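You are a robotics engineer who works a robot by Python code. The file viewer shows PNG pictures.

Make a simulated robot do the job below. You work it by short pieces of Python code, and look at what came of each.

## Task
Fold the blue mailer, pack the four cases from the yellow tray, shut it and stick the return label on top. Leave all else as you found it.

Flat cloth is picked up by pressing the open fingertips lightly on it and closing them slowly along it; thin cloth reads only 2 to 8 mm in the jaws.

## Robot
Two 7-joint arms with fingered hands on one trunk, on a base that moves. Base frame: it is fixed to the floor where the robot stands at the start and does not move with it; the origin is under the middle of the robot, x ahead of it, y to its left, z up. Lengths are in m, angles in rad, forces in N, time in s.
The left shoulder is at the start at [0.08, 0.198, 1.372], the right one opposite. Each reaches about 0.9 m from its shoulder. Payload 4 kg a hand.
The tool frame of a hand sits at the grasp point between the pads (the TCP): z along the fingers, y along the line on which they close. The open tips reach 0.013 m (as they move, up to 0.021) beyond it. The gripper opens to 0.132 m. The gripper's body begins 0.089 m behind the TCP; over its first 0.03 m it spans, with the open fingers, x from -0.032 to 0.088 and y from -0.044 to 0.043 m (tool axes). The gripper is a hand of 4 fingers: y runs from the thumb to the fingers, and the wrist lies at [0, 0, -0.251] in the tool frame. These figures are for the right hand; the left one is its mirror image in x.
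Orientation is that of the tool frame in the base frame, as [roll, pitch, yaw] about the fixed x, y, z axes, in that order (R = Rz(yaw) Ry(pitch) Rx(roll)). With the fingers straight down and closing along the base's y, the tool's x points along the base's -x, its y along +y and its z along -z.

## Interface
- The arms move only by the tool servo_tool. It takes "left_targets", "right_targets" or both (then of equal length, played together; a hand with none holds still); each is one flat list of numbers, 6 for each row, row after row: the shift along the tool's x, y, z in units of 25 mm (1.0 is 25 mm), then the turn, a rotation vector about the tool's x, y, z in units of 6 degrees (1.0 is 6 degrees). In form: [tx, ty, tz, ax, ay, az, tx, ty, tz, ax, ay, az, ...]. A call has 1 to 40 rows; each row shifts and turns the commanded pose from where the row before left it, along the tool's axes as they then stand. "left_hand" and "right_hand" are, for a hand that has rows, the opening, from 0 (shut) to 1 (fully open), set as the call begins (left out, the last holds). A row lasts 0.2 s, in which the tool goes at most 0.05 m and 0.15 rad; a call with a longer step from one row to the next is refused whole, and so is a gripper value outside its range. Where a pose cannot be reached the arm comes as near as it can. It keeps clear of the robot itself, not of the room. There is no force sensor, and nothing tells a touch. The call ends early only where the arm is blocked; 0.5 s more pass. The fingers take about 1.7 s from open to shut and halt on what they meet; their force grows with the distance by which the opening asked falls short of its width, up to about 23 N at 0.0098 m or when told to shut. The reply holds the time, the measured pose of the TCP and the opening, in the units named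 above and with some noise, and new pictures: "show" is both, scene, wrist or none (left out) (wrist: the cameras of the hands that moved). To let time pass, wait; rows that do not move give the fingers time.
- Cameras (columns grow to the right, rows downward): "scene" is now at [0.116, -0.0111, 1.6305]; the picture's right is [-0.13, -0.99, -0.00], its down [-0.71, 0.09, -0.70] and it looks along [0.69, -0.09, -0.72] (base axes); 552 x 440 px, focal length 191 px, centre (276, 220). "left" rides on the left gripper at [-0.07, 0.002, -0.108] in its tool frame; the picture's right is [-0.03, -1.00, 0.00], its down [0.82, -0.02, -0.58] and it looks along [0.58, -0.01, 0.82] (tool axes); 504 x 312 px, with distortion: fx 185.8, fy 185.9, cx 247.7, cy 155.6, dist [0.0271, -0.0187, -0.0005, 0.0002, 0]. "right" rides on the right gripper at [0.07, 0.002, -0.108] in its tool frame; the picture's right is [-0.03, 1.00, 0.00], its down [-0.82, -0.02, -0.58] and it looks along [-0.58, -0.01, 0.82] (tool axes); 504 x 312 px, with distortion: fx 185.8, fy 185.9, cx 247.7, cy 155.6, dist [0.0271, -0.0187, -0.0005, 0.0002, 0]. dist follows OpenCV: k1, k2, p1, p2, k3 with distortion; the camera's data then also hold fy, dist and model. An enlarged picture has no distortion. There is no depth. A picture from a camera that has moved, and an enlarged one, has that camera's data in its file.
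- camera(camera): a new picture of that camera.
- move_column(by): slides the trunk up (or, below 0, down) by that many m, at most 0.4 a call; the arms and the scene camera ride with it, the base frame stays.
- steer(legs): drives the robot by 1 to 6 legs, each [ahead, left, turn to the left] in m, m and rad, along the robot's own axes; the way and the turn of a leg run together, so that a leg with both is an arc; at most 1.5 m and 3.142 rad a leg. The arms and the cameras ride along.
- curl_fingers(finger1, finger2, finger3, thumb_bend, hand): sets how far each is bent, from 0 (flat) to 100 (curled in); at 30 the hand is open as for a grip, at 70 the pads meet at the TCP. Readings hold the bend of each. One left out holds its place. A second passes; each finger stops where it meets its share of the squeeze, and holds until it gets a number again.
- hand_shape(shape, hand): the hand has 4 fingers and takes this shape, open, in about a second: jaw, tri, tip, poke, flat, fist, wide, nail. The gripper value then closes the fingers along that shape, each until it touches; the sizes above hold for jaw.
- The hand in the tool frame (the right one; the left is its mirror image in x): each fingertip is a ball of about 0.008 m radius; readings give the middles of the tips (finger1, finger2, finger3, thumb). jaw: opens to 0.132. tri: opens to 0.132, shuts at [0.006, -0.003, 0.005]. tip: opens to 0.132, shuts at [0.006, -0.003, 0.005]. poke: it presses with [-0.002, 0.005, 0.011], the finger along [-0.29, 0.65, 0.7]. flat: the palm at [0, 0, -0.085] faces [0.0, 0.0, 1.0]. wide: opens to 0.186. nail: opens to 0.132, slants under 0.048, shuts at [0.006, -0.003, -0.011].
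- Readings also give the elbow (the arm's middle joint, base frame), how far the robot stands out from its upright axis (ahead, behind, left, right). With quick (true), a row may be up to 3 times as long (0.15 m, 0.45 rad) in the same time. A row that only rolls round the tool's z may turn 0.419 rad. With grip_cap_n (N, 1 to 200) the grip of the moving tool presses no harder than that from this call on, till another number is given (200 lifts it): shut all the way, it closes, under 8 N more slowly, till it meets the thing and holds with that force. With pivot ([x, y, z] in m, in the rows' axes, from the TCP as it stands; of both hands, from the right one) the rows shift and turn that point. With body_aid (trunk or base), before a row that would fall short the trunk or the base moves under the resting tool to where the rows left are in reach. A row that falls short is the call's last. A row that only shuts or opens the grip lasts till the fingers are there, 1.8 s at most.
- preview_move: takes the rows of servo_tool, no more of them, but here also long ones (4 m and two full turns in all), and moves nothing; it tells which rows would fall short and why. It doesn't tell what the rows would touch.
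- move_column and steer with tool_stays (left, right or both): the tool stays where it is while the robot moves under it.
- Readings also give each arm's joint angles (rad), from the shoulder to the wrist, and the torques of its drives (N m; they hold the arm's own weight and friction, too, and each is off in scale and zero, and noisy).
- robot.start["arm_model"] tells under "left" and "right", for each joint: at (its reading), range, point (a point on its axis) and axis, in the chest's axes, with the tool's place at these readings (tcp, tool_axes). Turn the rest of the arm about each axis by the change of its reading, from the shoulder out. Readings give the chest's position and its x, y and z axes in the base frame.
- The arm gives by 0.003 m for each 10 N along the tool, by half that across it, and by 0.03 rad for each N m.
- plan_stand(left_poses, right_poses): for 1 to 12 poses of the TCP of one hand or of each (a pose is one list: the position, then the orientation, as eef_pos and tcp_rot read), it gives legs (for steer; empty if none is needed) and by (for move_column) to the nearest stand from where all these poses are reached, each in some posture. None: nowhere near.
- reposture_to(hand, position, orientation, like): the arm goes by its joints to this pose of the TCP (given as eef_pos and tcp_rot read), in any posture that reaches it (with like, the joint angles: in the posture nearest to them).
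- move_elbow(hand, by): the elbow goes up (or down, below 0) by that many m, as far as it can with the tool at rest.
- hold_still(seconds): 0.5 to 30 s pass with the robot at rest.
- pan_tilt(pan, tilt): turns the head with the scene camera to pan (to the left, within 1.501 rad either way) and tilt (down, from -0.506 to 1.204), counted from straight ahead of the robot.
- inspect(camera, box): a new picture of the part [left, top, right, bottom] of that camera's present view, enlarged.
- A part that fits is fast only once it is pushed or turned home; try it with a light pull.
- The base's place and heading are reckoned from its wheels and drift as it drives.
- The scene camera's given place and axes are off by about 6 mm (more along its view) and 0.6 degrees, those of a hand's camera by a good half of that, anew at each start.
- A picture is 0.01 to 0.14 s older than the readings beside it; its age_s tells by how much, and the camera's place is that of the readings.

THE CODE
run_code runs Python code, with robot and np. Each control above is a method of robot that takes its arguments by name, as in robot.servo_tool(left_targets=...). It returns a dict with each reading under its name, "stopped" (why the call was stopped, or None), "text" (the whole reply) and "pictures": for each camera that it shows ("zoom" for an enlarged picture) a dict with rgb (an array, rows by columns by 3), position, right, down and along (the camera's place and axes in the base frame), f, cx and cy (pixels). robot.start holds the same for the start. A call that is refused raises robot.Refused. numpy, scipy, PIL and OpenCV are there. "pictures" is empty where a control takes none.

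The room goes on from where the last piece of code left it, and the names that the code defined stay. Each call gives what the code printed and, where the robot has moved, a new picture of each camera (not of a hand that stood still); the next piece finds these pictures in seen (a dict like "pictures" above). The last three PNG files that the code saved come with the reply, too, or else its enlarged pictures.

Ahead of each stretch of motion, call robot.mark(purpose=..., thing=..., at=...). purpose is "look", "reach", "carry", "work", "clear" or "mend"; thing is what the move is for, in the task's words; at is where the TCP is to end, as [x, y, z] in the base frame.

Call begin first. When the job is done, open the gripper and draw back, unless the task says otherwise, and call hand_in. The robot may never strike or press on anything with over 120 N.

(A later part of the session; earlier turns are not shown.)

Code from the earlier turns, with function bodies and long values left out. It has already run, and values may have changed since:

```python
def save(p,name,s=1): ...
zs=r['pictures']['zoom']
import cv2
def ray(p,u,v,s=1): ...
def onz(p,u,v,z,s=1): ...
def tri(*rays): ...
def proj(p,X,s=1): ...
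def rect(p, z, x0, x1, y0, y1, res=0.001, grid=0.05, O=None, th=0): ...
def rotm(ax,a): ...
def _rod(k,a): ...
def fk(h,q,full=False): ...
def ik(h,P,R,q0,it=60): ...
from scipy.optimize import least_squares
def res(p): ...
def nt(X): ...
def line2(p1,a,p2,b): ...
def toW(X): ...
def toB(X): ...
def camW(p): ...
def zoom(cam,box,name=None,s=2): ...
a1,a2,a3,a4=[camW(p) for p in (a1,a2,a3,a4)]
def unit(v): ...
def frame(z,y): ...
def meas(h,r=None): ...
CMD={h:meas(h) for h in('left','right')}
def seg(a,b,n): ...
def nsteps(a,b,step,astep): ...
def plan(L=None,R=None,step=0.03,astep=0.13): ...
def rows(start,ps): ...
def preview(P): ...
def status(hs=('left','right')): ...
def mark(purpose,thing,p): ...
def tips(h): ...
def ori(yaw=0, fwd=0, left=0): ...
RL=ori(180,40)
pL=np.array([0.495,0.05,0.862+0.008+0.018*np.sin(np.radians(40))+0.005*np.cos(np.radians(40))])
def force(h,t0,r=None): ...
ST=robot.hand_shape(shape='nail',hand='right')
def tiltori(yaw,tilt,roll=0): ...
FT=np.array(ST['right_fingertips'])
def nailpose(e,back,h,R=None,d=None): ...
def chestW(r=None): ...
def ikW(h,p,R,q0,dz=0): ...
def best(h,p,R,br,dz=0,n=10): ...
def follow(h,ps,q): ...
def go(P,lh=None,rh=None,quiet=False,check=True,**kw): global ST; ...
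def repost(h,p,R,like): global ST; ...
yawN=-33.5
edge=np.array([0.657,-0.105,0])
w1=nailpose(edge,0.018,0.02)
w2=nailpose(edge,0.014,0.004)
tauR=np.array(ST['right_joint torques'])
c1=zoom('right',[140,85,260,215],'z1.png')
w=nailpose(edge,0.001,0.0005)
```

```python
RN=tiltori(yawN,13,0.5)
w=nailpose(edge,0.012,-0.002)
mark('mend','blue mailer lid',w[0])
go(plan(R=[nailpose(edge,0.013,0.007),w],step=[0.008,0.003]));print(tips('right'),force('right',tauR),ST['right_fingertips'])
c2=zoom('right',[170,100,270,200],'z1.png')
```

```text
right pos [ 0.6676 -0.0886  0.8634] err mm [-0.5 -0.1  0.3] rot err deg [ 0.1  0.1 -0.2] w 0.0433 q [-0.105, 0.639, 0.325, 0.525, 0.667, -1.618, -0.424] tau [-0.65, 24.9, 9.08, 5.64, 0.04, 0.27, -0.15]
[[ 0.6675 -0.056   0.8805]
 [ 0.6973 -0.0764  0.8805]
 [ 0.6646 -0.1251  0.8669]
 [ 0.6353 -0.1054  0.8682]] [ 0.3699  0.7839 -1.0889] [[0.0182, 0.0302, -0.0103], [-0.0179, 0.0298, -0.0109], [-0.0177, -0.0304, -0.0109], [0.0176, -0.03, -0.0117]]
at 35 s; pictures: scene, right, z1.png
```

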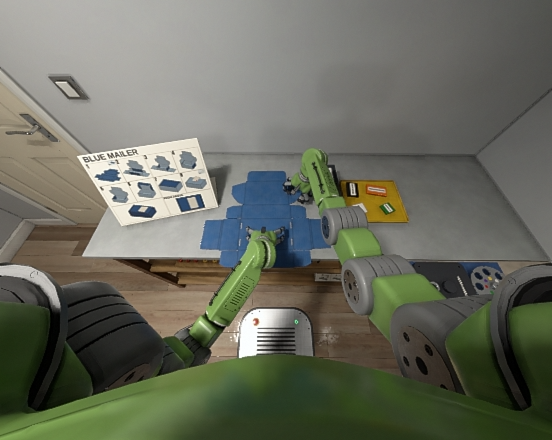

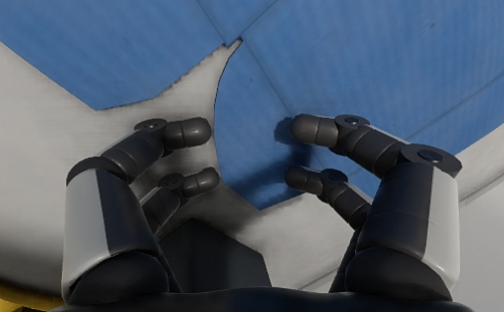

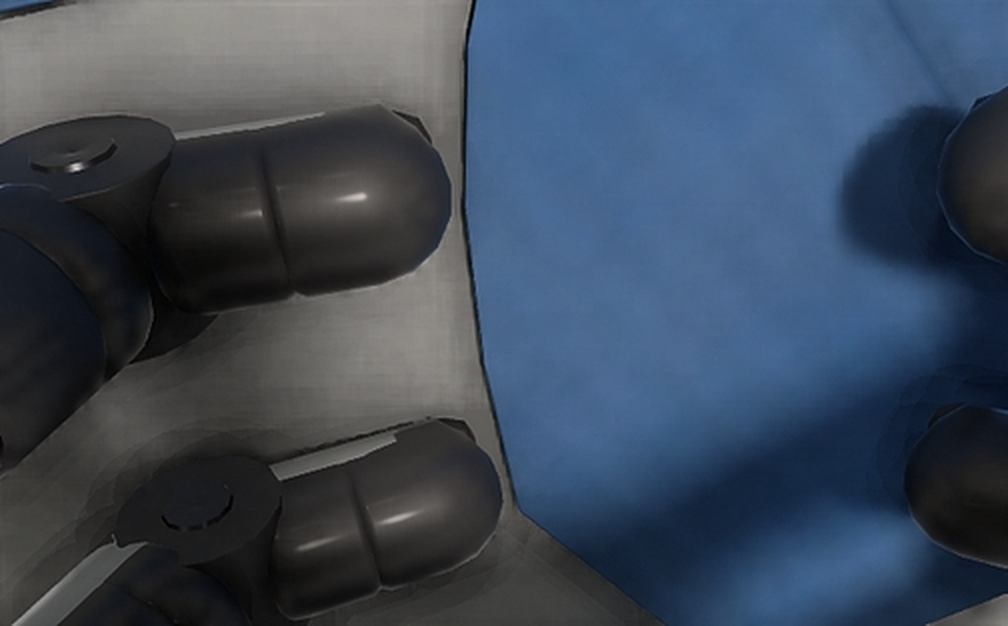

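```python
tauR=np.array(ST['right_joint torques'])
mark('work','blue mailer lid',nailpose(edge,0.0,-0.005)[0])
go(plan(R=[nailpose(edge,0.011,-0.005)],step=0.002));print(tips('right'),force('right',tauR),ST['right_fingertips'])
go(plan(R=[nailpose(edge,-0.001,-0.005)],step=0.003));print(tips('right'),force('right',tauR),ST['right_fingertips'])
c2=zoom('right',[170,100,270,200],'z1.png');c4=zoom('left',[140,140,220,200],'z3.png')
```

```text
right pos [ 0.6679 -0.0869  0.8619] err mm [-0.7  0.8  1.8] rot err deg [-0.3  0.1 -0.2] w 0.044 q [-0.106, 0.658, 0.307, 0.513, 0.658, -1.604, -0.429] tau [-0.62, 21.97, 7.73, 4.22, 0.01, 0.47, -0.14]
[[ 0.6679 -0.0543  0.8787]
 [ 0.6977 -0.0747  0.879 ]
 [ 0.6649 -0.1234  0.8657]
 [ 0.635  -0.1047  0.8656]] [-1.7976 -0.9464  5.5573] [[0.0182, 0.0302, -0.0103], [-0.0179, 0.0298, -0.0109], [-0.0177, -0.0304, -0.0109], [0.0176, -0.0314, -0.0108]]
right pos [ 0.6739 -0.08    0.8626] err mm [-1.4 -2.4  2.5] rot err deg [-0.4  0.4 -0.2] w 0.041 q [-0.12, 0.735, 0.244, 0.461, 0.639, -1.56, -0.44] tau [-2.06, 24.5, 8.6, 5.28, 0.77, 1.3, -0.09]
[[ 0.6714 -0.0519  0.8803]
 [ 0.7014 -0.0723  0.8787]
 [ 0.6725 -0.1147  0.8675]
 [ 0.6409 -0.0965  0.8681]] [-4.1783 -4.1499  4.6473] [[0.0178, 0.0253, -0.0123], [-0.0185, 0.0247, -0.0112], [-0.018, -0.0278, -0.0114], [0.0184, -0.0301, -0.0121]]
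at 37 s; pictures: scene, right, z1.png, z3.png
```

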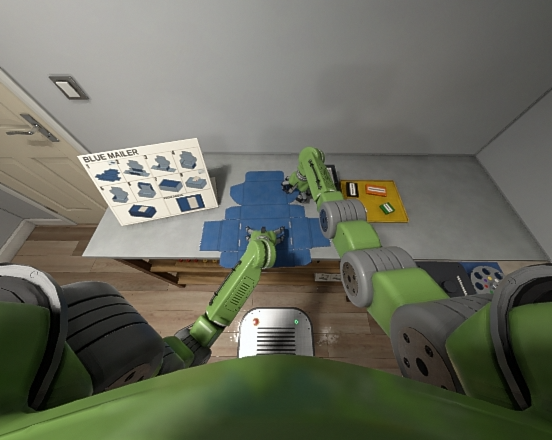

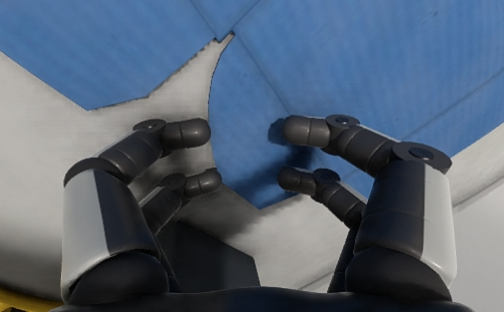

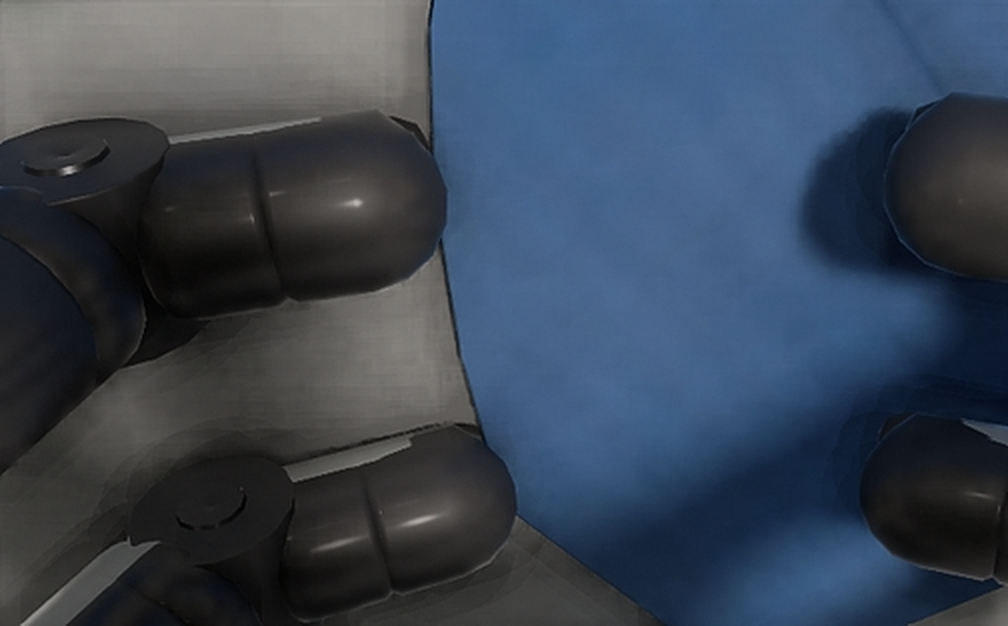

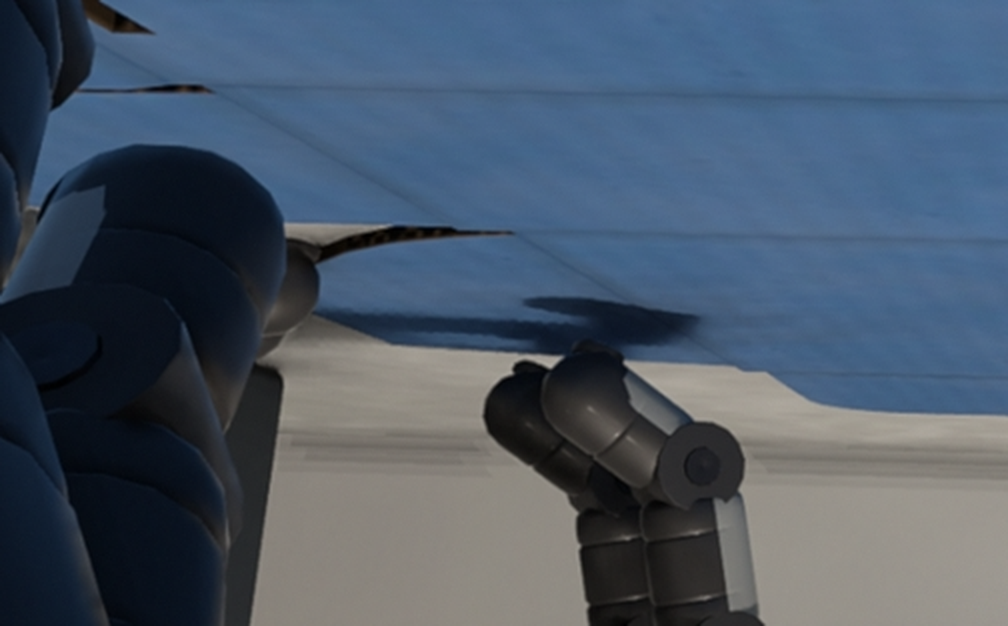

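```python
go(plan(R=[nailpose(edge,-0.001,0.002),nailpose(edge,-0.002,0.011)],step=0.003));print(tips('right'),force('right',tauR),ST['right_fingertips'])
c2=zoom('right',[170,100,270,200],'z1.png');c4=zoom('left',[140,140,260,215],'z3.png')
```

```text
right pos [ 0.6739 -0.076   0.8767] err mm [-1.9  0.8  0.6] rot err deg [ 0.1  0.1 -0.3] w 0.0419 q [-0.124, 0.682, 0.318, 0.496, 0.667, -1.62, -0.403] tau [0.16, 26.99, 9.64, 6.03, 0.14, 0.28, -0.17]
[[ 0.6736 -0.0436  0.8932]
 [ 0.7035 -0.0643  0.8927]
 [ 0.6713 -0.1122  0.8798]
 [ 0.6415 -0.0928  0.8813]] [ 0.4313  0.3352 -2.7798] [[0.0184, 0.0298, -0.0099], [-0.018, 0.0291, -0.0099], [-0.0179, -0.03, -0.0103], [0.0177, -0.0301, -0.0115]]
at 39 s; pictures: scene, right, z1.png, z3.png
```

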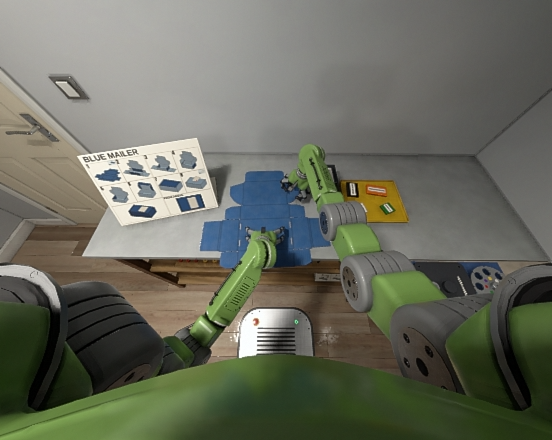

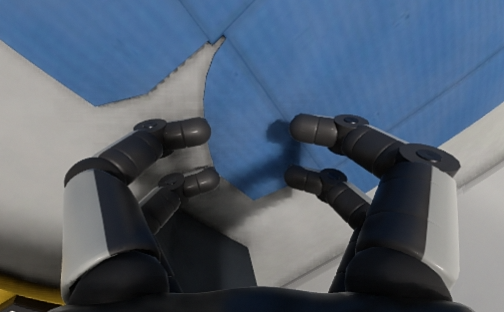

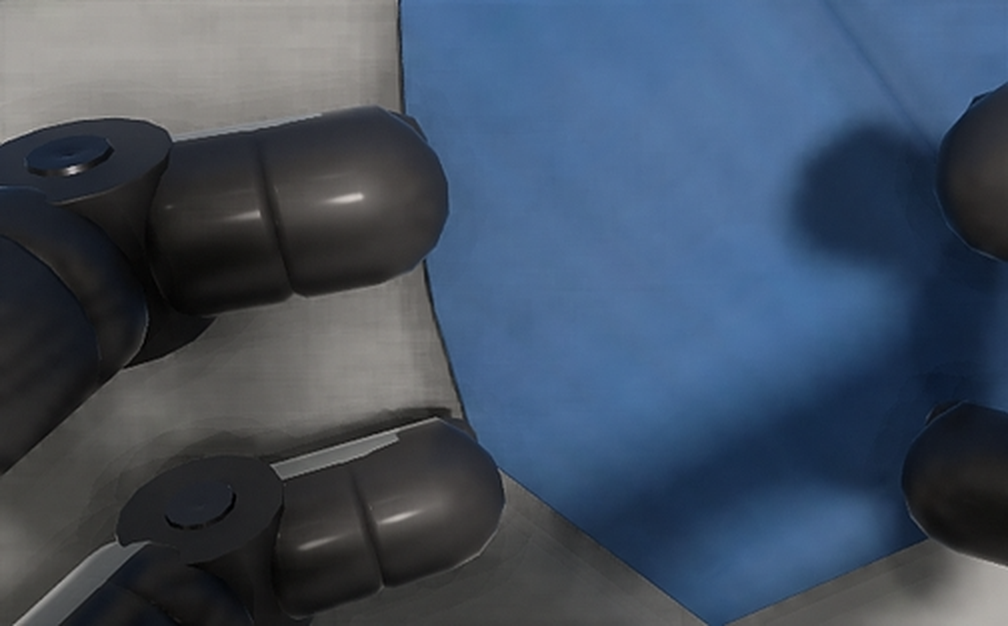

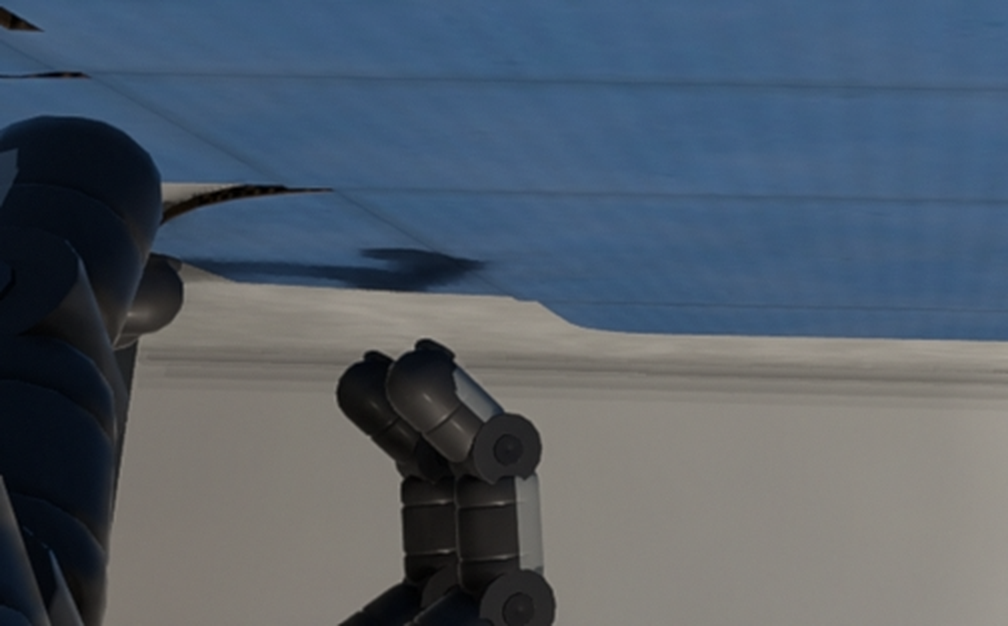

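```python
c2=zoom('right',[60,20,330,215],'z1.png');s2=zoom('scene',[255,165,335,229],'z2.png');c4=zoom('left',[140,150,200,187],'z3.png')
```

```text
at 39 s; pictures: z1.png, z2.png, z3.png
```

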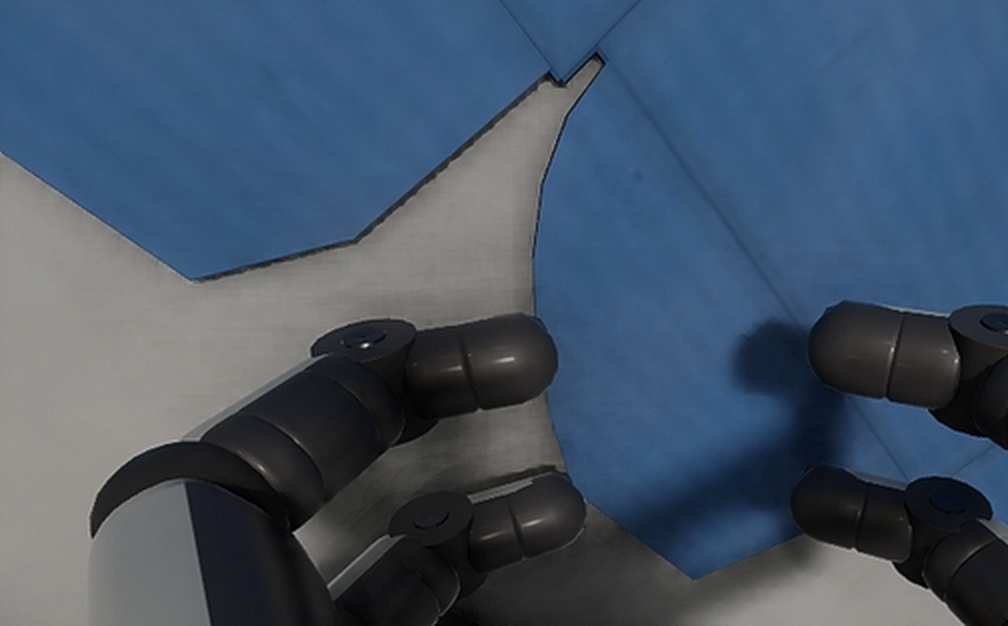

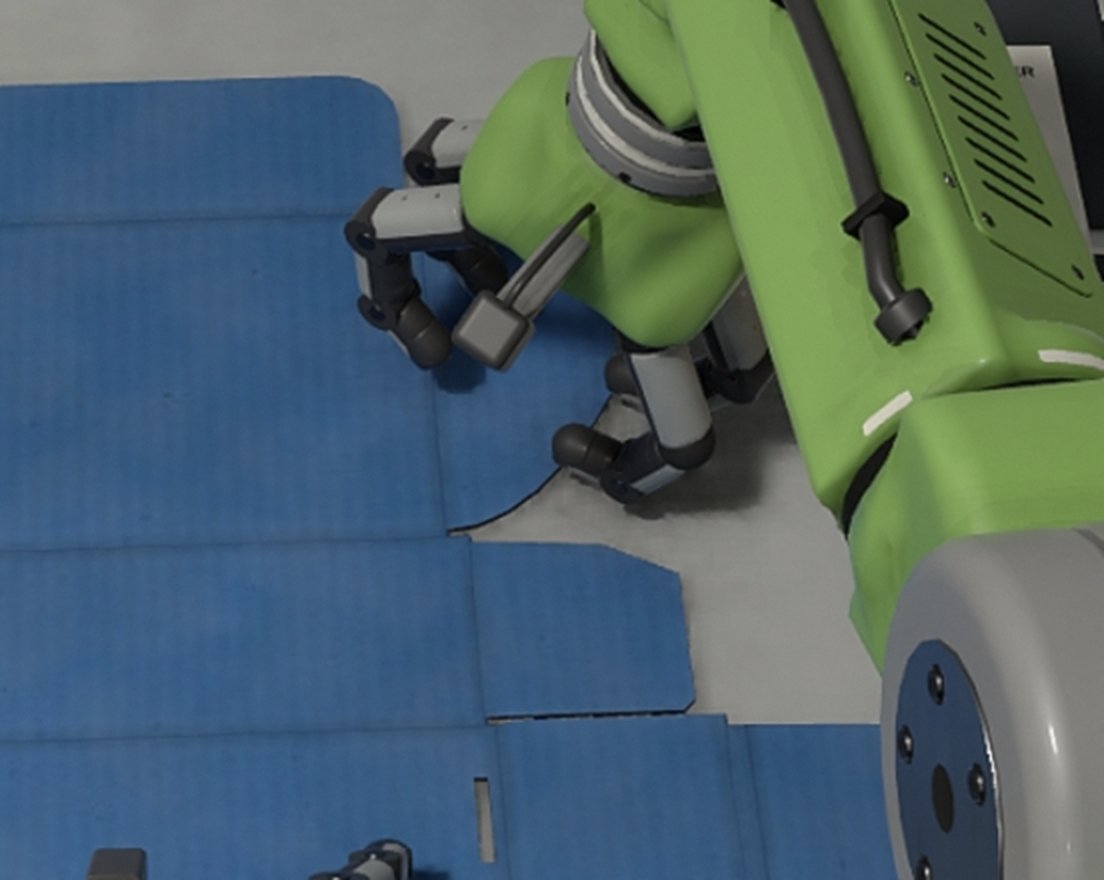

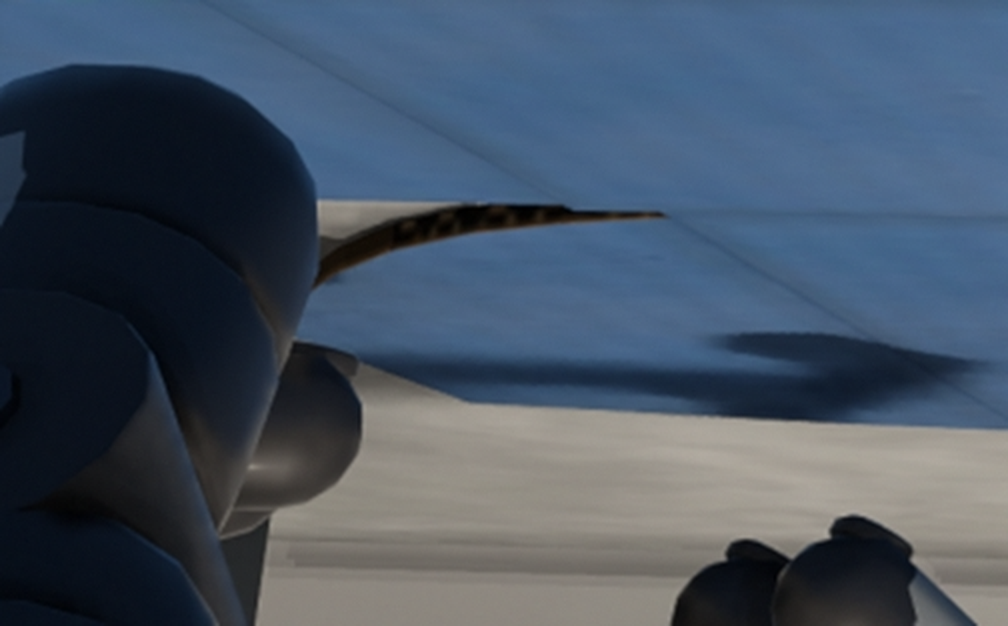

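```python
HX,HY,HW=0.0743,0.1155,0.074
def Tm(R=np.eye(3),t=(0,0,0)):
    T=np.eye(4);T[:3,:3]=R;T[:3,3]=t;return T
def hinge(p,ax,a):
    R=rotm(ax,np.radians(a));p=np.array(p,float);return Tm(R,p-R@p)
BOX=dict(x=0.462,y=0.05,yaw=1.5,pitch=0,z=0.862,F=0,B=0,Lid=0,Tk=0,eFR=0,eFL=0,eBR=0,eBL=0,fR=0,fL=0,oR=0,oL=0,sR=0,sL=0,iR=0,iL=0)
def panels(b):
    T0=Tm(rotm([0,0,1],np.radians(b['yaw']))@rotm([0,1,0],-np.radians(b['pitch'])),(b['x'],b['y'],b['z']));zh=0
    o={};ye=0.1126;xb=HX+HW;xl=xb+0.1455
    o['floor']=(T0,[(-HX,-HY),(HX,-HY),(HX,HY),(-HX,HY)])
    TF=T0@hinge((-HX,0,zh),(0,1,0),b['F']);TB=T0@hinge((HX,0,zh),(0,-1,0),b['B'])
    o['F']=(TF,[(-HX,-ye),(-xb,-ye),(-xb,ye),(-HX,ye)]);o['B']=(TB,[(HX,-ye),(xb,-ye),(xb,ye),(HX,ye)])
    TL=TB@hinge((xb,0,zh),(0,-1,0),b['Lid']);o['Lid']=(TL,[(xb,-0.105),(xl,-0.105),(xl,0.105),(xb,0.105)])
    TT=TL@hinge((xl,0,zh),(0,-1,0),b['Tk']);o['Tk']=(TT,[(xl,-0.0998),(xl+0.05,-0.0998),(xl+0.063,-0.094),(xl+0.069,-0.08),(xl+0.069,0.08),(xl+0.063,0.094),(xl+0.05,0.0998),(xl,0.0998)])
    for s,n in((-1,'R'),(1,'L')):
        for sx,m,T in((-1,'F',TF),(1,'B',TB)):
            o['e'+m+n]=(T@hinge((0,s*ye,zh),(s,0,0),b['e'+m+n]),[(sx*(HX+0.003),s*ye),(sx*(HX+0.003),s*0.178),(sx*(HX+0.007),s*0.182),(sx*0.130,s*0.182),(sx*0.143,s*0.157),(sx*0.1455,s*ye)])
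        o['f'+n]=(TL@hinge((0,s*0.105,zh),(s,0,0),b['f'+n]),[(xb+0.003,s*0.105),(xb+0.009,s*0.125),(xb+0.025,s*0.144),(xb+0.045,s*0.159),(xb+0.064,s*0.1705),(xb+0.116,s*0.1705),(xb+0.138,s*0.105)])
        TO=T0@hinge((0,s*HY,zh),(s,0,0),b['o'+n]);o['o'+n]=(TO,[(-0.0755,s*HY),(-0.0755,s*0.1907),(0.0755,s*0.1907),(0.0755,s*HY)])
        TS=TO@hinge((0,s*0.1907,zh),(s,0,0),b['s'+n]);o['s'+n]=(TS,[(-0.0715,s*0.1907),(-0.0715,s*0.1972),(0.0715,s*0.1972),(0.0715,s*0.1907)])
        TI=TS@hinge((0,s*0.1972,zh),(s,0,0),b['i'+n]);o['i'+n]=(TI,[(-0.0715,s*0.1972),(-0.068,s*0.2705),(0.068,s*0.2705),(0.0715,s*0.1972)])
        for sx in(-1,1): o[f'slot{n}{sx}']=(T0,[(sx*0.024,s*0.1068),(sx*0.054,s*0.1068),(sx*0.054,s*0.1118),(sx*0.024,s*0.1118)])
    return {k:np.array([(T@np.array([x,y,0,1]))[:3] for x,y in P]) for k,(T,P) in o.items()}
def overlay(p,b=None,name='z1.png',s=2,extra=None):
    b=b or BOX;im=cv2.resize(p['rgb'],None,fx=s,fy=s,interpolation=cv2.INTER_CUBIC)
    for k,P in panels(b).items():
        Q=np.concatenate([np.linspace(P[i],P[(i+1)%len(P)],8) for i in range(len(P))])
        ok=(Q-p['position'])@p['along']>0.01
        uv=proj(p,Q,s)
        for i in range(len(Q)-1):
            if ok[i] and ok[i+1] and abs(uv[i:i+2]).max()<5000: cv2.line(im,tuple((uv[i]*8).astype(int)),tuple((uv[i+1]*8).astype(int)),(255,230,0),1,cv2.LINE_AA,3)
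    if extra is not None:
        for u in proj(p,extra,s): cv2.circle(im,tuple(u.astype(int)),4,(255,0,0),1)
    save(im,name)
def fit(obs,keys,b=None):
    # obs: (picture, panel, corner index, u, v) in 2x pixels
    b=dict(b or BOX)
    def f(x):
        b.update(zip(keys,x));P=panels(b)
        return np.concatenate([(proj(p,P[k][i],2)[0]-(u,v))*(np.linalg.norm(P[k][i]-p['position'])/p['f']/2*1000) for p,k,i,u,v in obs])
    r=least_squares(f,[b[k] for k in keys],x_scale=[0.001 if k in'xyz' else 1 for k in keys]);f(r.x)
    print({k:round(float(b[k]),4) for k in keys},'res mm',np.round(r.fun,1));return b
s1=zoom('scene',[190,170,350,300]);overlay(s1)
```

```text
at 39 s; pictures: z1.png
```

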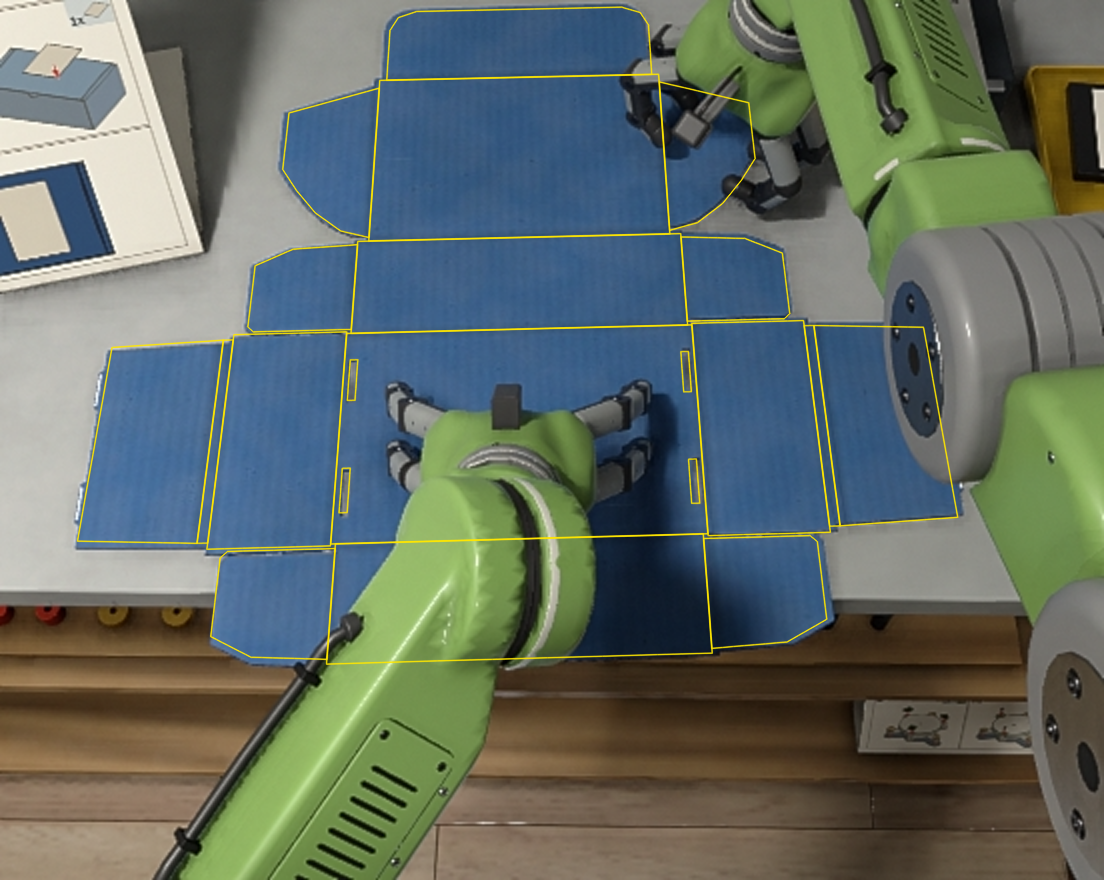

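```python
BOX.update(x=0.461,y=0.0495,yaw=1.8)
RP=tiltori(-88,-12);midP=(FT[0]+FT[1])/2
def pull(x,z): return (np.array([x,-0.183,z])-RP@midP,RP)
mark('reach','blue mailer',pull(0.552,0.864)[0])
p0=CMD['right'][0]
go(plan(R=[(p0+[-0.03,-0.005,0.03],tiltori(-42,8)),(pull(0.556,0.895)[0],RP),pull(0.553,0.873)],step=[0.025,0.03,0.008]));tauR=np.array(ST['right_joint torques'])
go(plan(R=[pull(0.551,0.8645)],step=0.003));print(tips('right'),force('right',tauR))
c2=zoom('right',[230,60,400,220],'z1.png')
```

```text
right pos [ 0.5205 -0.1827  0.8689] err mm [-0.9  1.5  0. ] rot err deg [0.2 0.2 0.2] w 0.0469 q [-0.026, 0.143, 0.915, 0.504, 0.789, -2.22, 0.777] tau [-0.72, 18.76, 9.7, 6.52, -0.06, 0.05, -0.1]
right pos [ 0.5189 -0.1834  0.8642] err mm [-0.6  0.9  3.8] rot err deg [ 0.2 -0.2  0.1] w 0.0472 q [-0.024, 0.14, 0.901, 0.515, 0.777, -2.199, 0.761] tau [0.68, 15.23, 8.44, 5.26, -0.23, -0.18, -0.15]
[[ 0.55   -0.1641  0.8693]
 [ 0.5507 -0.2007  0.8685]
 [ 0.4923 -0.2023  0.8804]
 [ 0.4903 -0.1663  0.8806]] [1.5962 0.884  3.9707]
at 43 s; pictures: scene, right, z1.png
```

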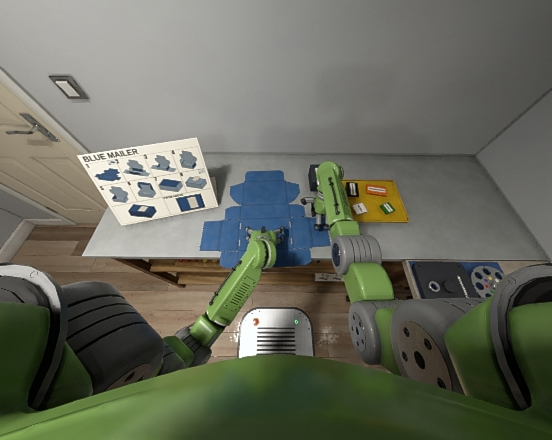

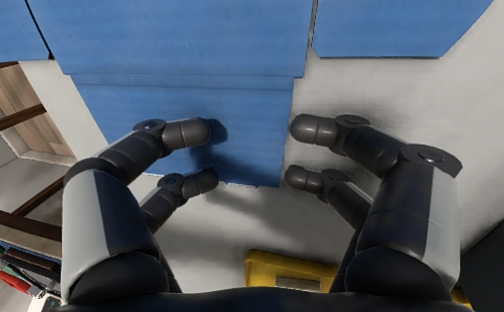

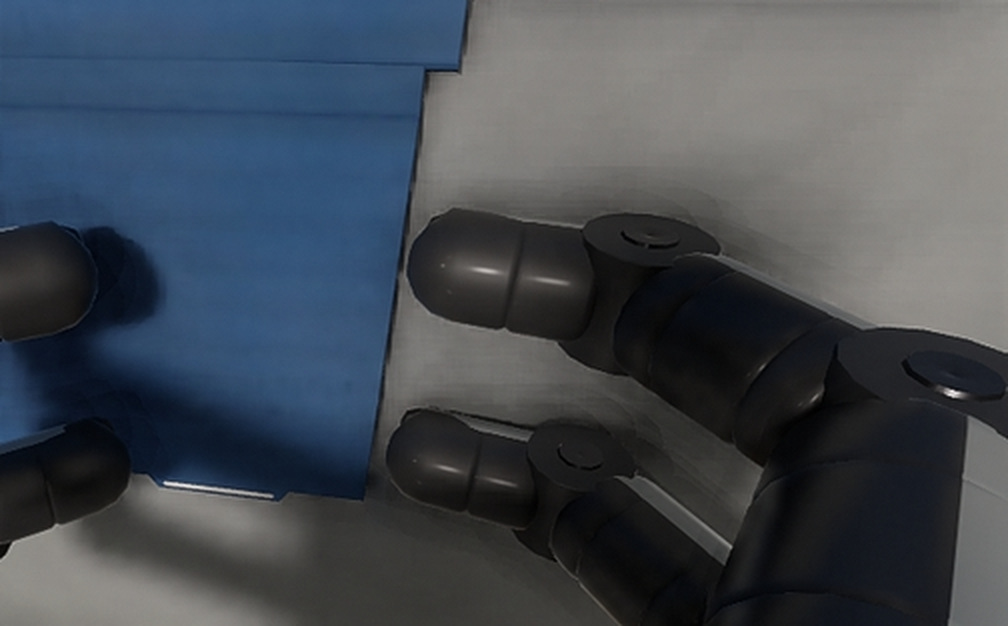

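```python
pl=CMD['left'][0].copy();pl[2]=pL[2]-0.0035
mark('carry','blue mailer',pl+[-0.068,0,0])
go(plan(L=[(pl,RL),(pl+[-0.068,0,0],RL)],R=[pull(0.543,0.8645),pull(0.543-0.071,0.865)],step=[0.004,0.008]));print(tips('left'),tips('right'))
s1=zoom('scene',[190,175,350,305]);BOX.update(x=0.393);overlay(s1)
```

```text
left pos [0.3875 0.049  0.8866] err mm [ 0.5 -1.   4.7] rot err deg [ 0.1 -0.3 -0.4] w 0.1316 q [-0.808, -0.443, 0.086, 2.14, 2.185, 1.534, 1.943] tau [-1.17, -1.47, 2.21, 4.17, 0.73, 0.8, 0.2]
right pos [ 0.4432 -0.1854  0.8628] err mm [ 2.7 -1.1  1.9] rot err deg [ 0.1 -0.6  0.2] w 0.0436 q [-0.026, -0.279, 1.155, 0.747, 0.841, -2.3, 0.829] tau [-0.18, 9.59, 6.87, 4.01, 0.02, -0.39, -0.05]
[[ 0.3772 -0.0261  0.8709]
 [ 0.4041 -0.0246  0.894 ]
 [ 0.405   0.1228  0.8951]
 [ 0.3772  0.1237  0.8707]] [[ 0.4732 -0.1661  0.8678]
 [ 0.475  -0.2026  0.8674]
 [ 0.4165 -0.2043  0.8788]
 [ 0.4144 -0.1683  0.879 ]]
at 45 s; pictures: scene, right, left, z1.png
```

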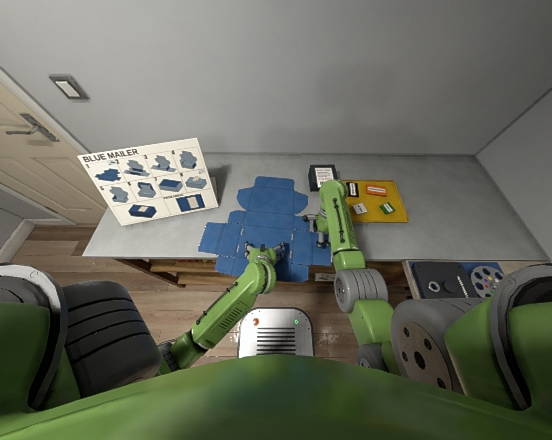

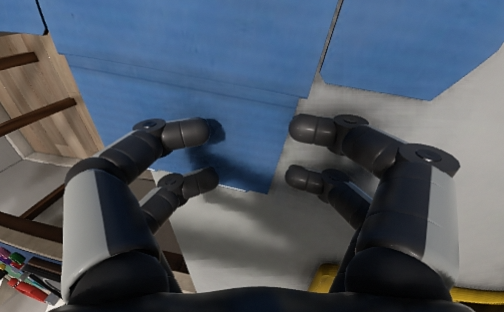

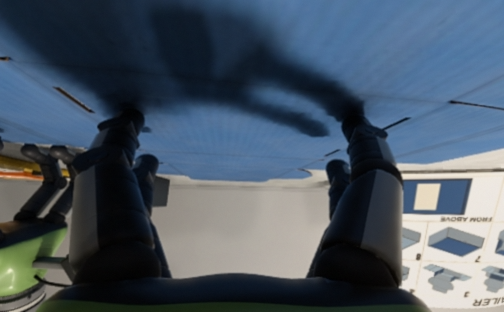

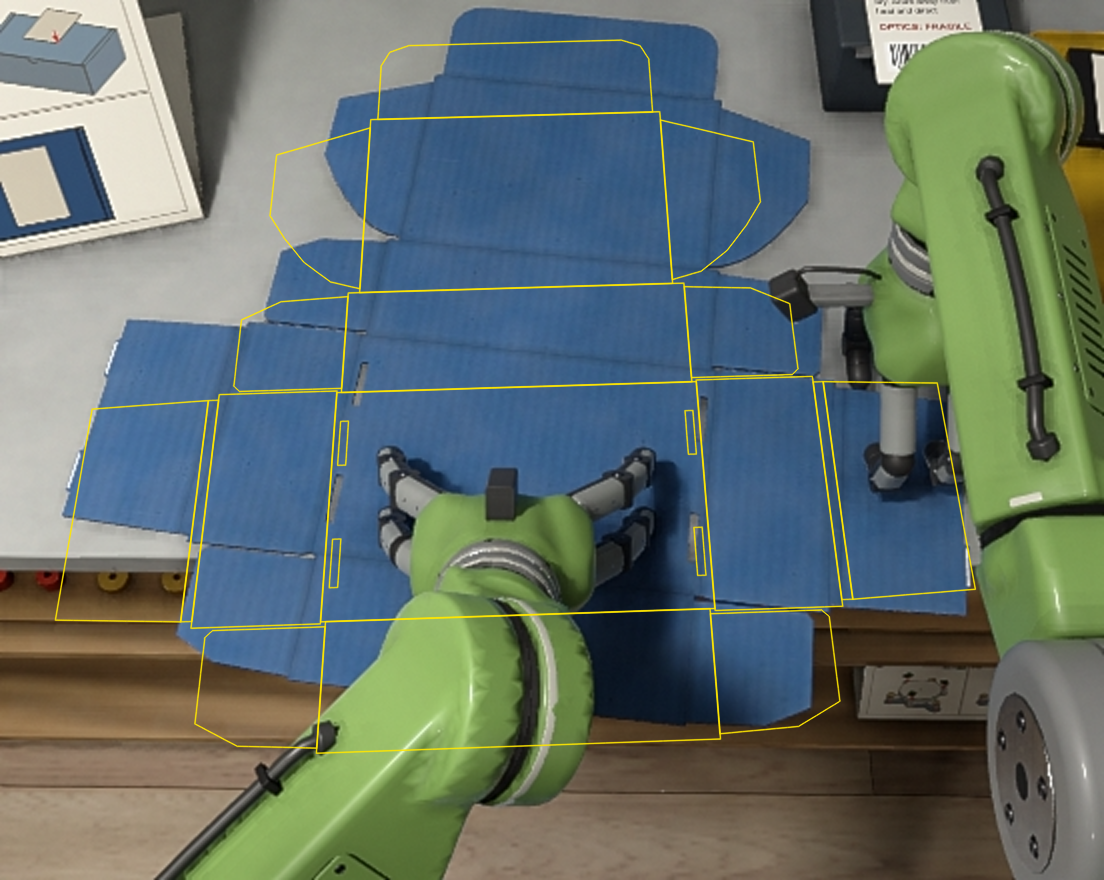

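```python
BOX=fit([(s1,'iL',1,64,516),(s1,'iL',2,127,320),(s1,'Lid',1,721,100),(s1,'Lid',2,437,74),(s1,'iR',1,964,614),(s1,'fR',5,809,141),(s1,'fL',5,339,99)],['x','y','yaw'])
Pn=panels(BOX)
for k in('F','fR','eBR','iR','floor'):print(k,Pn[k][:,:2].round(3).tolist())
ql=np.array(ST['left_joint angles'])
for pitch in(40,50):
    Rl=ori(180-6.5,pitch)
    pth=[(np.array([0.36,0.045,0.905]),RL),(np.array([0.235,0.035,0.895]),Rl),(np.array([0.235,0.035,0.805]),Rl),(np.array([0.285,0.03,0.805]),Rl),(np.array([0.30,0.03,0.92]),Rl)]
    P=plan(L=pth);preview(P)
    q=ql
    for w in P['left'][::2]:
        q,e=ikW('left',*w,q);print(w[0],np.round(q,2),round(e,4))
```

```text
{'x': 0.4186, 'y': 0.0478, 'yaw': -6.587} res mm [ 1.3 -1.6  2.3 -0.1 -1.4  1.5 -0.9  2.2 -1.6 -1.6 -1.   1.   1.2  1. ]
F [[0.332, -0.056], [0.258, -0.047], [0.284, 0.177], [0.358, 0.168]]
fR [[0.557, -0.074], [0.56, -0.094], [0.574, -0.115], [0.592, -0.132], [0.61, -0.146], [0.662, -0.152], [0.691, -0.089]]
eBR [[0.482, -0.073], [0.475, -0.138], [0.478, -0.142], [0.527, -0.148], [0.543, -0.125], [0.55, -0.081]]
iR [[0.325, -0.14], [0.32, -0.213], [0.455, -0.229], [0.467, -0.156]]
floor [[0.332, -0.058], [0.479, -0.075], [0.506, 0.154], [0.358, 0.171]]
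16 rows: every row is in reach
left fingertips at the last pose, as now bent (base frame): [[0.579, -0.142, 0.898], [0.607, -0.141, 0.921], [0.597, 0.006, 0.932], [0.568, 0.007, 0.909]]
[0.3735 0.0475 0.8935] [-0.86 -0.46  0.1   2.17  2.15  1.59  1.96] 0.0
[0.335 0.043 0.903] [-1.03 -0.53  0.11  2.23  2.03  1.72  2.02] 0.0001
[0.285 0.039 0.899] [-1.3  -0.58  0.1   2.25  1.87  1.89  2.13] 0.0002
[0.235 0.035 0.895] [-1.6  -0.6   0.12  2.24  1.69  2.15  2.18] 0.0003
[0.235 0.035 0.835] [-1.6  -0.53  0.01  2.1   1.81  1.94  2.42] 0.0001
[0.26   0.0325 0.805 ] [-1.45 -0.48 -0.04  2.01  1.92  1.72  2.47] 0.0
[0.2887 0.03   0.8337] [-1.29 -0.49 -0.    2.08  1.95  1.68  2.29] 0.0
[0.2963 0.03   0.8913] [-1.25 -0.53  0.08  2.22  1.9   1.85  2.08] 0.0001
16 rows: every row is in reach
left fingertips at the last pose, as now bent (base frame): [[0.583, -0.142, 0.896], [0.607, -0.141, 0.923], [0.595, 0.006, 0.936], [0.571, 0.007, 0.908]]
[0.3735 0.0475 0.8935] [-0.86 -0.46  0.1   2.17  2.15  1.59  1.96] 0.0
[0.335 0.043 0.903] [-1.06 -0.53  0.1   2.22  1.99  1.7   2.08] 0.0001
[0.285 0.039 0.899] [-1.41 -0.58  0.07  2.22  1.74  1.89  2.25] 0.0
[0.235 0.035 0.895] [-1.78 -0.57  0.08  2.15  1.46  2.25  2.29] 0.0
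[0.235 0.035 0.835] [-1.78 -0.49 -0.02  2.    1.59  2.06  2.54] 0.0001
[0.26   0.0325 0.805 ] [-1.63 -0.45 -0.07  1.91  1.7   1.82  2.63] 0.0001
[0.2887 0.03   0.8337] [-1.47 -0.48 -0.04  2.    1.74  1.72  2.5 ] 0.0
[0.2963 0.03   0.8913] [-1.42 -0.53  0.04  2.15  1.7   1.83  2.29] 0.0
at 45 s; pictures: scene
```

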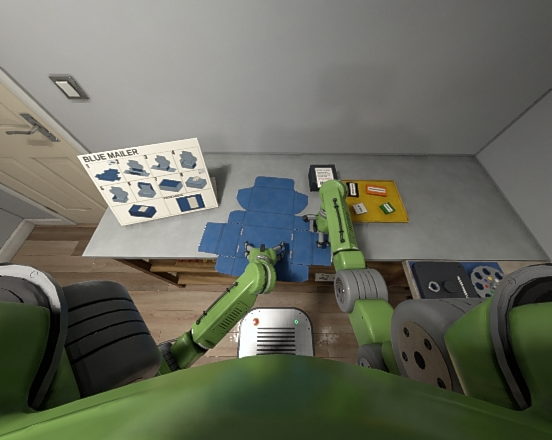

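```python
zsW=camW(zs)
for a,b in(((776,220),(817,137)),((912,219),(940,113)),((753,68),(752,23)),((883,68),(866,3)),((713,252),(758,202))):print(tri(ray(a3,*a,2),ray(zsW,*b,2)))
def BW(p,R=None,b=None):
    b=b or BOX;Rz=rotm([0,0,1],np.radians(b['yaw']));P=Rz@np.array(p,float)+[b['x'],b['y'],b['z']]
    return P if R is None else (P,Rz@R)
def lidpose(a,r=0.15,y=-0.150,yaw=-15,tilt=75,n=0.0):
    Ry=rotm([0,-1,0],np.radians(a));return BW(np.array([HX,0,0])+Ry@np.array([r,y,n]),Ry@tiltori(yaw,tilt))
RH=tiltori(-15,75);lowmid=np.array([0,-0.0745,0.005])
def hook(y,h=0.0095): return BW(np.array([HX+0.15-(-0.15-y)*0.268,y,h])-RH@lowmid,RH)
print(hook(-0.20),hook(-0.15))
pth=[(CMD['right'][0]+[0.01,-0.01,0.05],RP),(hook(-0.21,0.04)),hook(-0.195),hook(-0.145),lidpose(30,yaw=-5,tilt=80),lidpose(60,yaw=10,tilt=85),lidpose(90,yaw=25,tilt=85),lidpose(120,yaw=25,tilt=85)]
P=plan(R=pth);preview(P);q=np.array(ST['right_joint angles'])
for w in P['right'][::3]:
    q,e=ikW('right',*w,q);print(w[0],np.round(q,2),round(e,4),'wrist',(w[0]-0.251*w[1][:,2]).round(3))
```

```text
(array([ 0.6638, -0.1896,  0.9255]), [0.0009, 0.0009])
(array([ 0.6629, -0.2668,  0.9272]), [0.0009, 0.0009])
(array([ 0.7802, -0.1884,  0.9274]), [0.0008, 0.0008])
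(array([ 0.784 , -0.2678,  0.9242]), [0.002, 0.002])
(array([ 0.6983, -0.1681,  0.8525]), [0.0008, 0.0008])
(array([ 0.6104, -0.1616,  0.9448]), array([[-0.9299,  0.0952,  0.3554],
       [ 0.3679,  0.2407,  0.8982],
       [ 0.    ,  0.9659, -0.2588]])) (array([ 0.6295, -0.1135,  0.9448]), array([[-0.9299,  0.0952,  0.3554],
       [ 0.3679,  0.2407,  0.8982],
       [ 0.    ,  0.9659, -0.2588]]))
41 rows: every row is in reach
right fingertips at the last pose, as now bent (base frame): [[0.687, -0.198, 0.965], [0.669, -0.184, 0.993], [0.72, -0.186, 1.025], [0.737, -0.201, 0.997]]
[ 0.4455 -0.1893  0.8859] [-0.01 -0.27  1.22  0.71  0.89 -2.38  0.87] 0.0 wrist [ 0.498 -0.187  1.131]
[ 0.4713 -0.1912  0.9195] [ 0.06 -0.34  1.25  0.87  0.95 -2.32  0.65] 0.0002 wrist [ 0.482 -0.216  1.169]
[ 0.5025 -0.1866  0.9323] [ 0.17 -0.37  1.15  1.07  1.05 -2.11  0.25] 0.0 wrist [ 0.458 -0.26   1.168]
[ 0.5338 -0.182   0.9452] [ 0.3  -0.32  1.02  1.11  1.25 -1.95 -0.16] 0.0 wrist [ 0.45  -0.307  1.146]
[ 0.565  -0.1774  0.9581] [ 0.39 -0.16  0.86  1.    1.52 -1.87 -0.56] 0.0 wrist [ 0.464 -0.352  1.107]
[ 0.5962 -0.1728  0.971 ] [ 0.43  0.12  0.64  0.76  1.83 -1.91 -0.95] 0.0 wrist [ 0.5   -0.388  1.057]
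[ 0.6124 -0.1568  0.9448] [ 0.4   0.32  0.43  0.59  1.9  -1.86 -1.21] 0.0 wrist [ 0.523 -0.382  1.01 ]
[ 0.626  -0.1119  0.9432] [ 0.31  0.36  0.36  0.58  1.91 -1.76 -1.37] 0.0001 wrist [ 0.539 -0.34   1.   ]
[ 0.6097 -0.1214  0.9386] [ 0.35  0.5   0.19  0.5   2.04 -1.9  -1.76] 0.0 wrist [ 0.535 -0.359  0.972]
[ 0.5824 -0.1221  0.959 ] [ 0.36  0.42  0.26  0.61  2.11 -2.08 -1.9 ] 0.0 wrist [ 0.532 -0.366  0.992]
[ 0.5497 -0.1183  0.9919] [ 0.36  0.26  0.42  0.81  2.18 -2.28 -1.93] 0.0001 wrist [ 0.524 -0.363  1.04 ]
[ 0.505  -0.1132  1.004 ] [ 0.37 -0.03  0.59  1.16  2.1  -2.31 -2.03] 0.0 wrist [ 0.47  -0.347  1.089]
[ 0.4603 -0.108   1.008 ] [ 0.4  -0.28  0.64  1.48  2.01 -2.27 -2.28] 0.0002 wrist [ 0.402 -0.329  1.111]
[ 0.4156 -0.1028  0.9959] [ 0.47 -0.47  0.54  1.7   1.97 -2.14 -2.73] 0.0 wrist [ 0.327 -0.321  1.084]
at 45 s; pictures: scene
```

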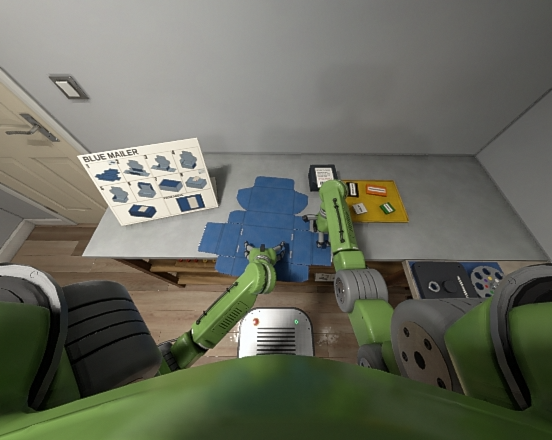

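```python
RU=ori(180,50);up=np.array([0.018,0,0.005])
def under(x,z,R=RU): return BW(np.array([x,0,z])-R@up,R)
pl=CMD['left'][0];pr=CMD['right'][0]
Lp=[(pl+[-0.01,0,0.018],RL),under(-0.14,0.05,ori(180,45)),under(-0.183,0.012),under(-0.161,-0.017),under(-0.127,-0.046)]
h1=hook(-0.215,0.04)
Rm=seg((pr,RP),h1,10)[4][1]
Rp=[(pr+[0.008,-0.005,0.045],RP),((pr+h1[0])/2+[0,-0.005,0.035],Rm),h1,hook(-0.203,0.02),hook(-0.197)]
mark('reach','blue mailer',Lp[-1][0])
go(plan(L=Lp,R=Rp,step=[0.024,0.03,0.03,0.015,0.015],astep=0.14),rh=1.0)
ST=robot.hand_shape(shape='jaw',hand='right')
print(tips('left'),tips('right'))
s1=zoom('scene',[190,175,350,305]);overlay(s1)
```

```text
Traceback (most recent call last):
  File "code38", line 9, in <module>
    go(plan(L=Lp,R=Rp,step=[0.024,0.03,0.03,0.015,0.015],astep=0.14),rh=1.0)
    ~~^^^^^^^^^^^^^^^^^^^^^^^^^^^^^^^^^^^^^^^^^^^^^^^^^^^^^^^^^^^^^^^^^^^^^^
  File "code25", line 8, in go
    if 'every row is in reach' not in t: raise RuntimeError(t[:600])
                                         ^^^^^^^^^^^^^^^^^^^^^^^^^^^
RuntimeError: left hand would fall short: row 15, 16 (row 15: joint 1 at its end (1 is at the shoulder); short by 0.011 m and 0.017 rad; another posture of the arm reaches the last pose; with body_aid the robot looks for a place from which the rows are in reach)
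left fingertips at the last pose, as now bent (base frame): [[0.553, -0.113, 0.788], [0.576, -0.111, 0.816], [0.57, 0.036, 0.816], [0.546, 0.036, 0.787]]
right fingertips at the last pose, as now bent (base frame): [[0.904, -0.205, 0.976], [0.94, -0.213, 0.976], [0.936, -0.228, 0.919], [0.901, -0.22, 0.918]]
at 45 s; pictures: scene
```

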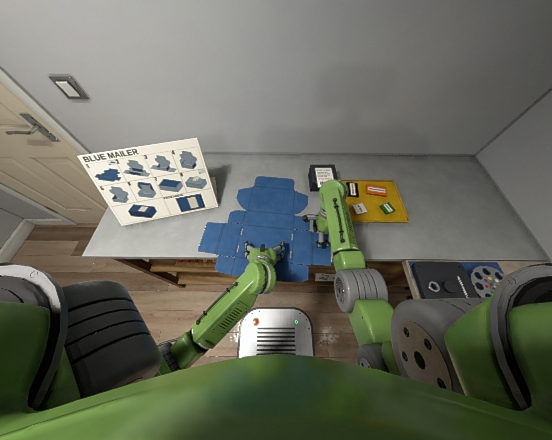

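```python
RU=ori(180,42)
def under(x,z,R=None,y=-0.012):
    R=RU if R is None else R
    return BW(np.array([x,y,z])-R@up,R)
Lp=[(pl+[-0.01,0,0.018],RL),under(-0.14,0.047),under(-0.178,0.012),under(-0.163,-0.0154),under(-0.128,-0.054)]
go(plan(L=Lp,R=Rp,step=[0.024,0.03,0.03,0.015,0.015],astep=0.14),rh=1.0)
ST=robot.hand_shape(shape='jaw',hand='right')
print(tips('left'),tips('right'))
s1=zoom('scene',[190,175,350,305]);overlay(s1)
```

```text
left pos [0.2719 0.0527 0.8002] err mm [-1.5  0.2  0.5] rot err deg [ 0.  -0.1 -0.2] w 0.1321 q [-1.395, -0.583, -0.054, 2.037, 1.967, 1.484, 2.611] tau [-1.02, -2.33, 2.91, 6.71, -0.65, -0.31, 0.15]
right pos [ 0.6124 -0.1581  0.9449] err mm [0.8 0.6 0.1] rot err deg [ 0.2 -0.1 -0.1] w 0.1321 q [0.407, 0.295, 0.464, 0.588, 1.908, -1.871, -1.203] tau [0.35, 19.46, 9.41, 6.17, 0.68, 0.38, -0.06]
[[ 0.2526 -0.0196  0.7848]
 [ 0.2798 -0.022   0.8087]
 [ 0.2971  0.1244  0.8093]
 [ 0.2709  0.1276  0.7842]] [[ 0.6036 -0.1296  1.0158]
 [ 0.6374 -0.1411  1.0149]
 [ 0.6236 -0.1771  0.8725]
 [ 0.5893 -0.1644  0.8723]]
at 51 s; pictures: scene, right, left, z1.png
```

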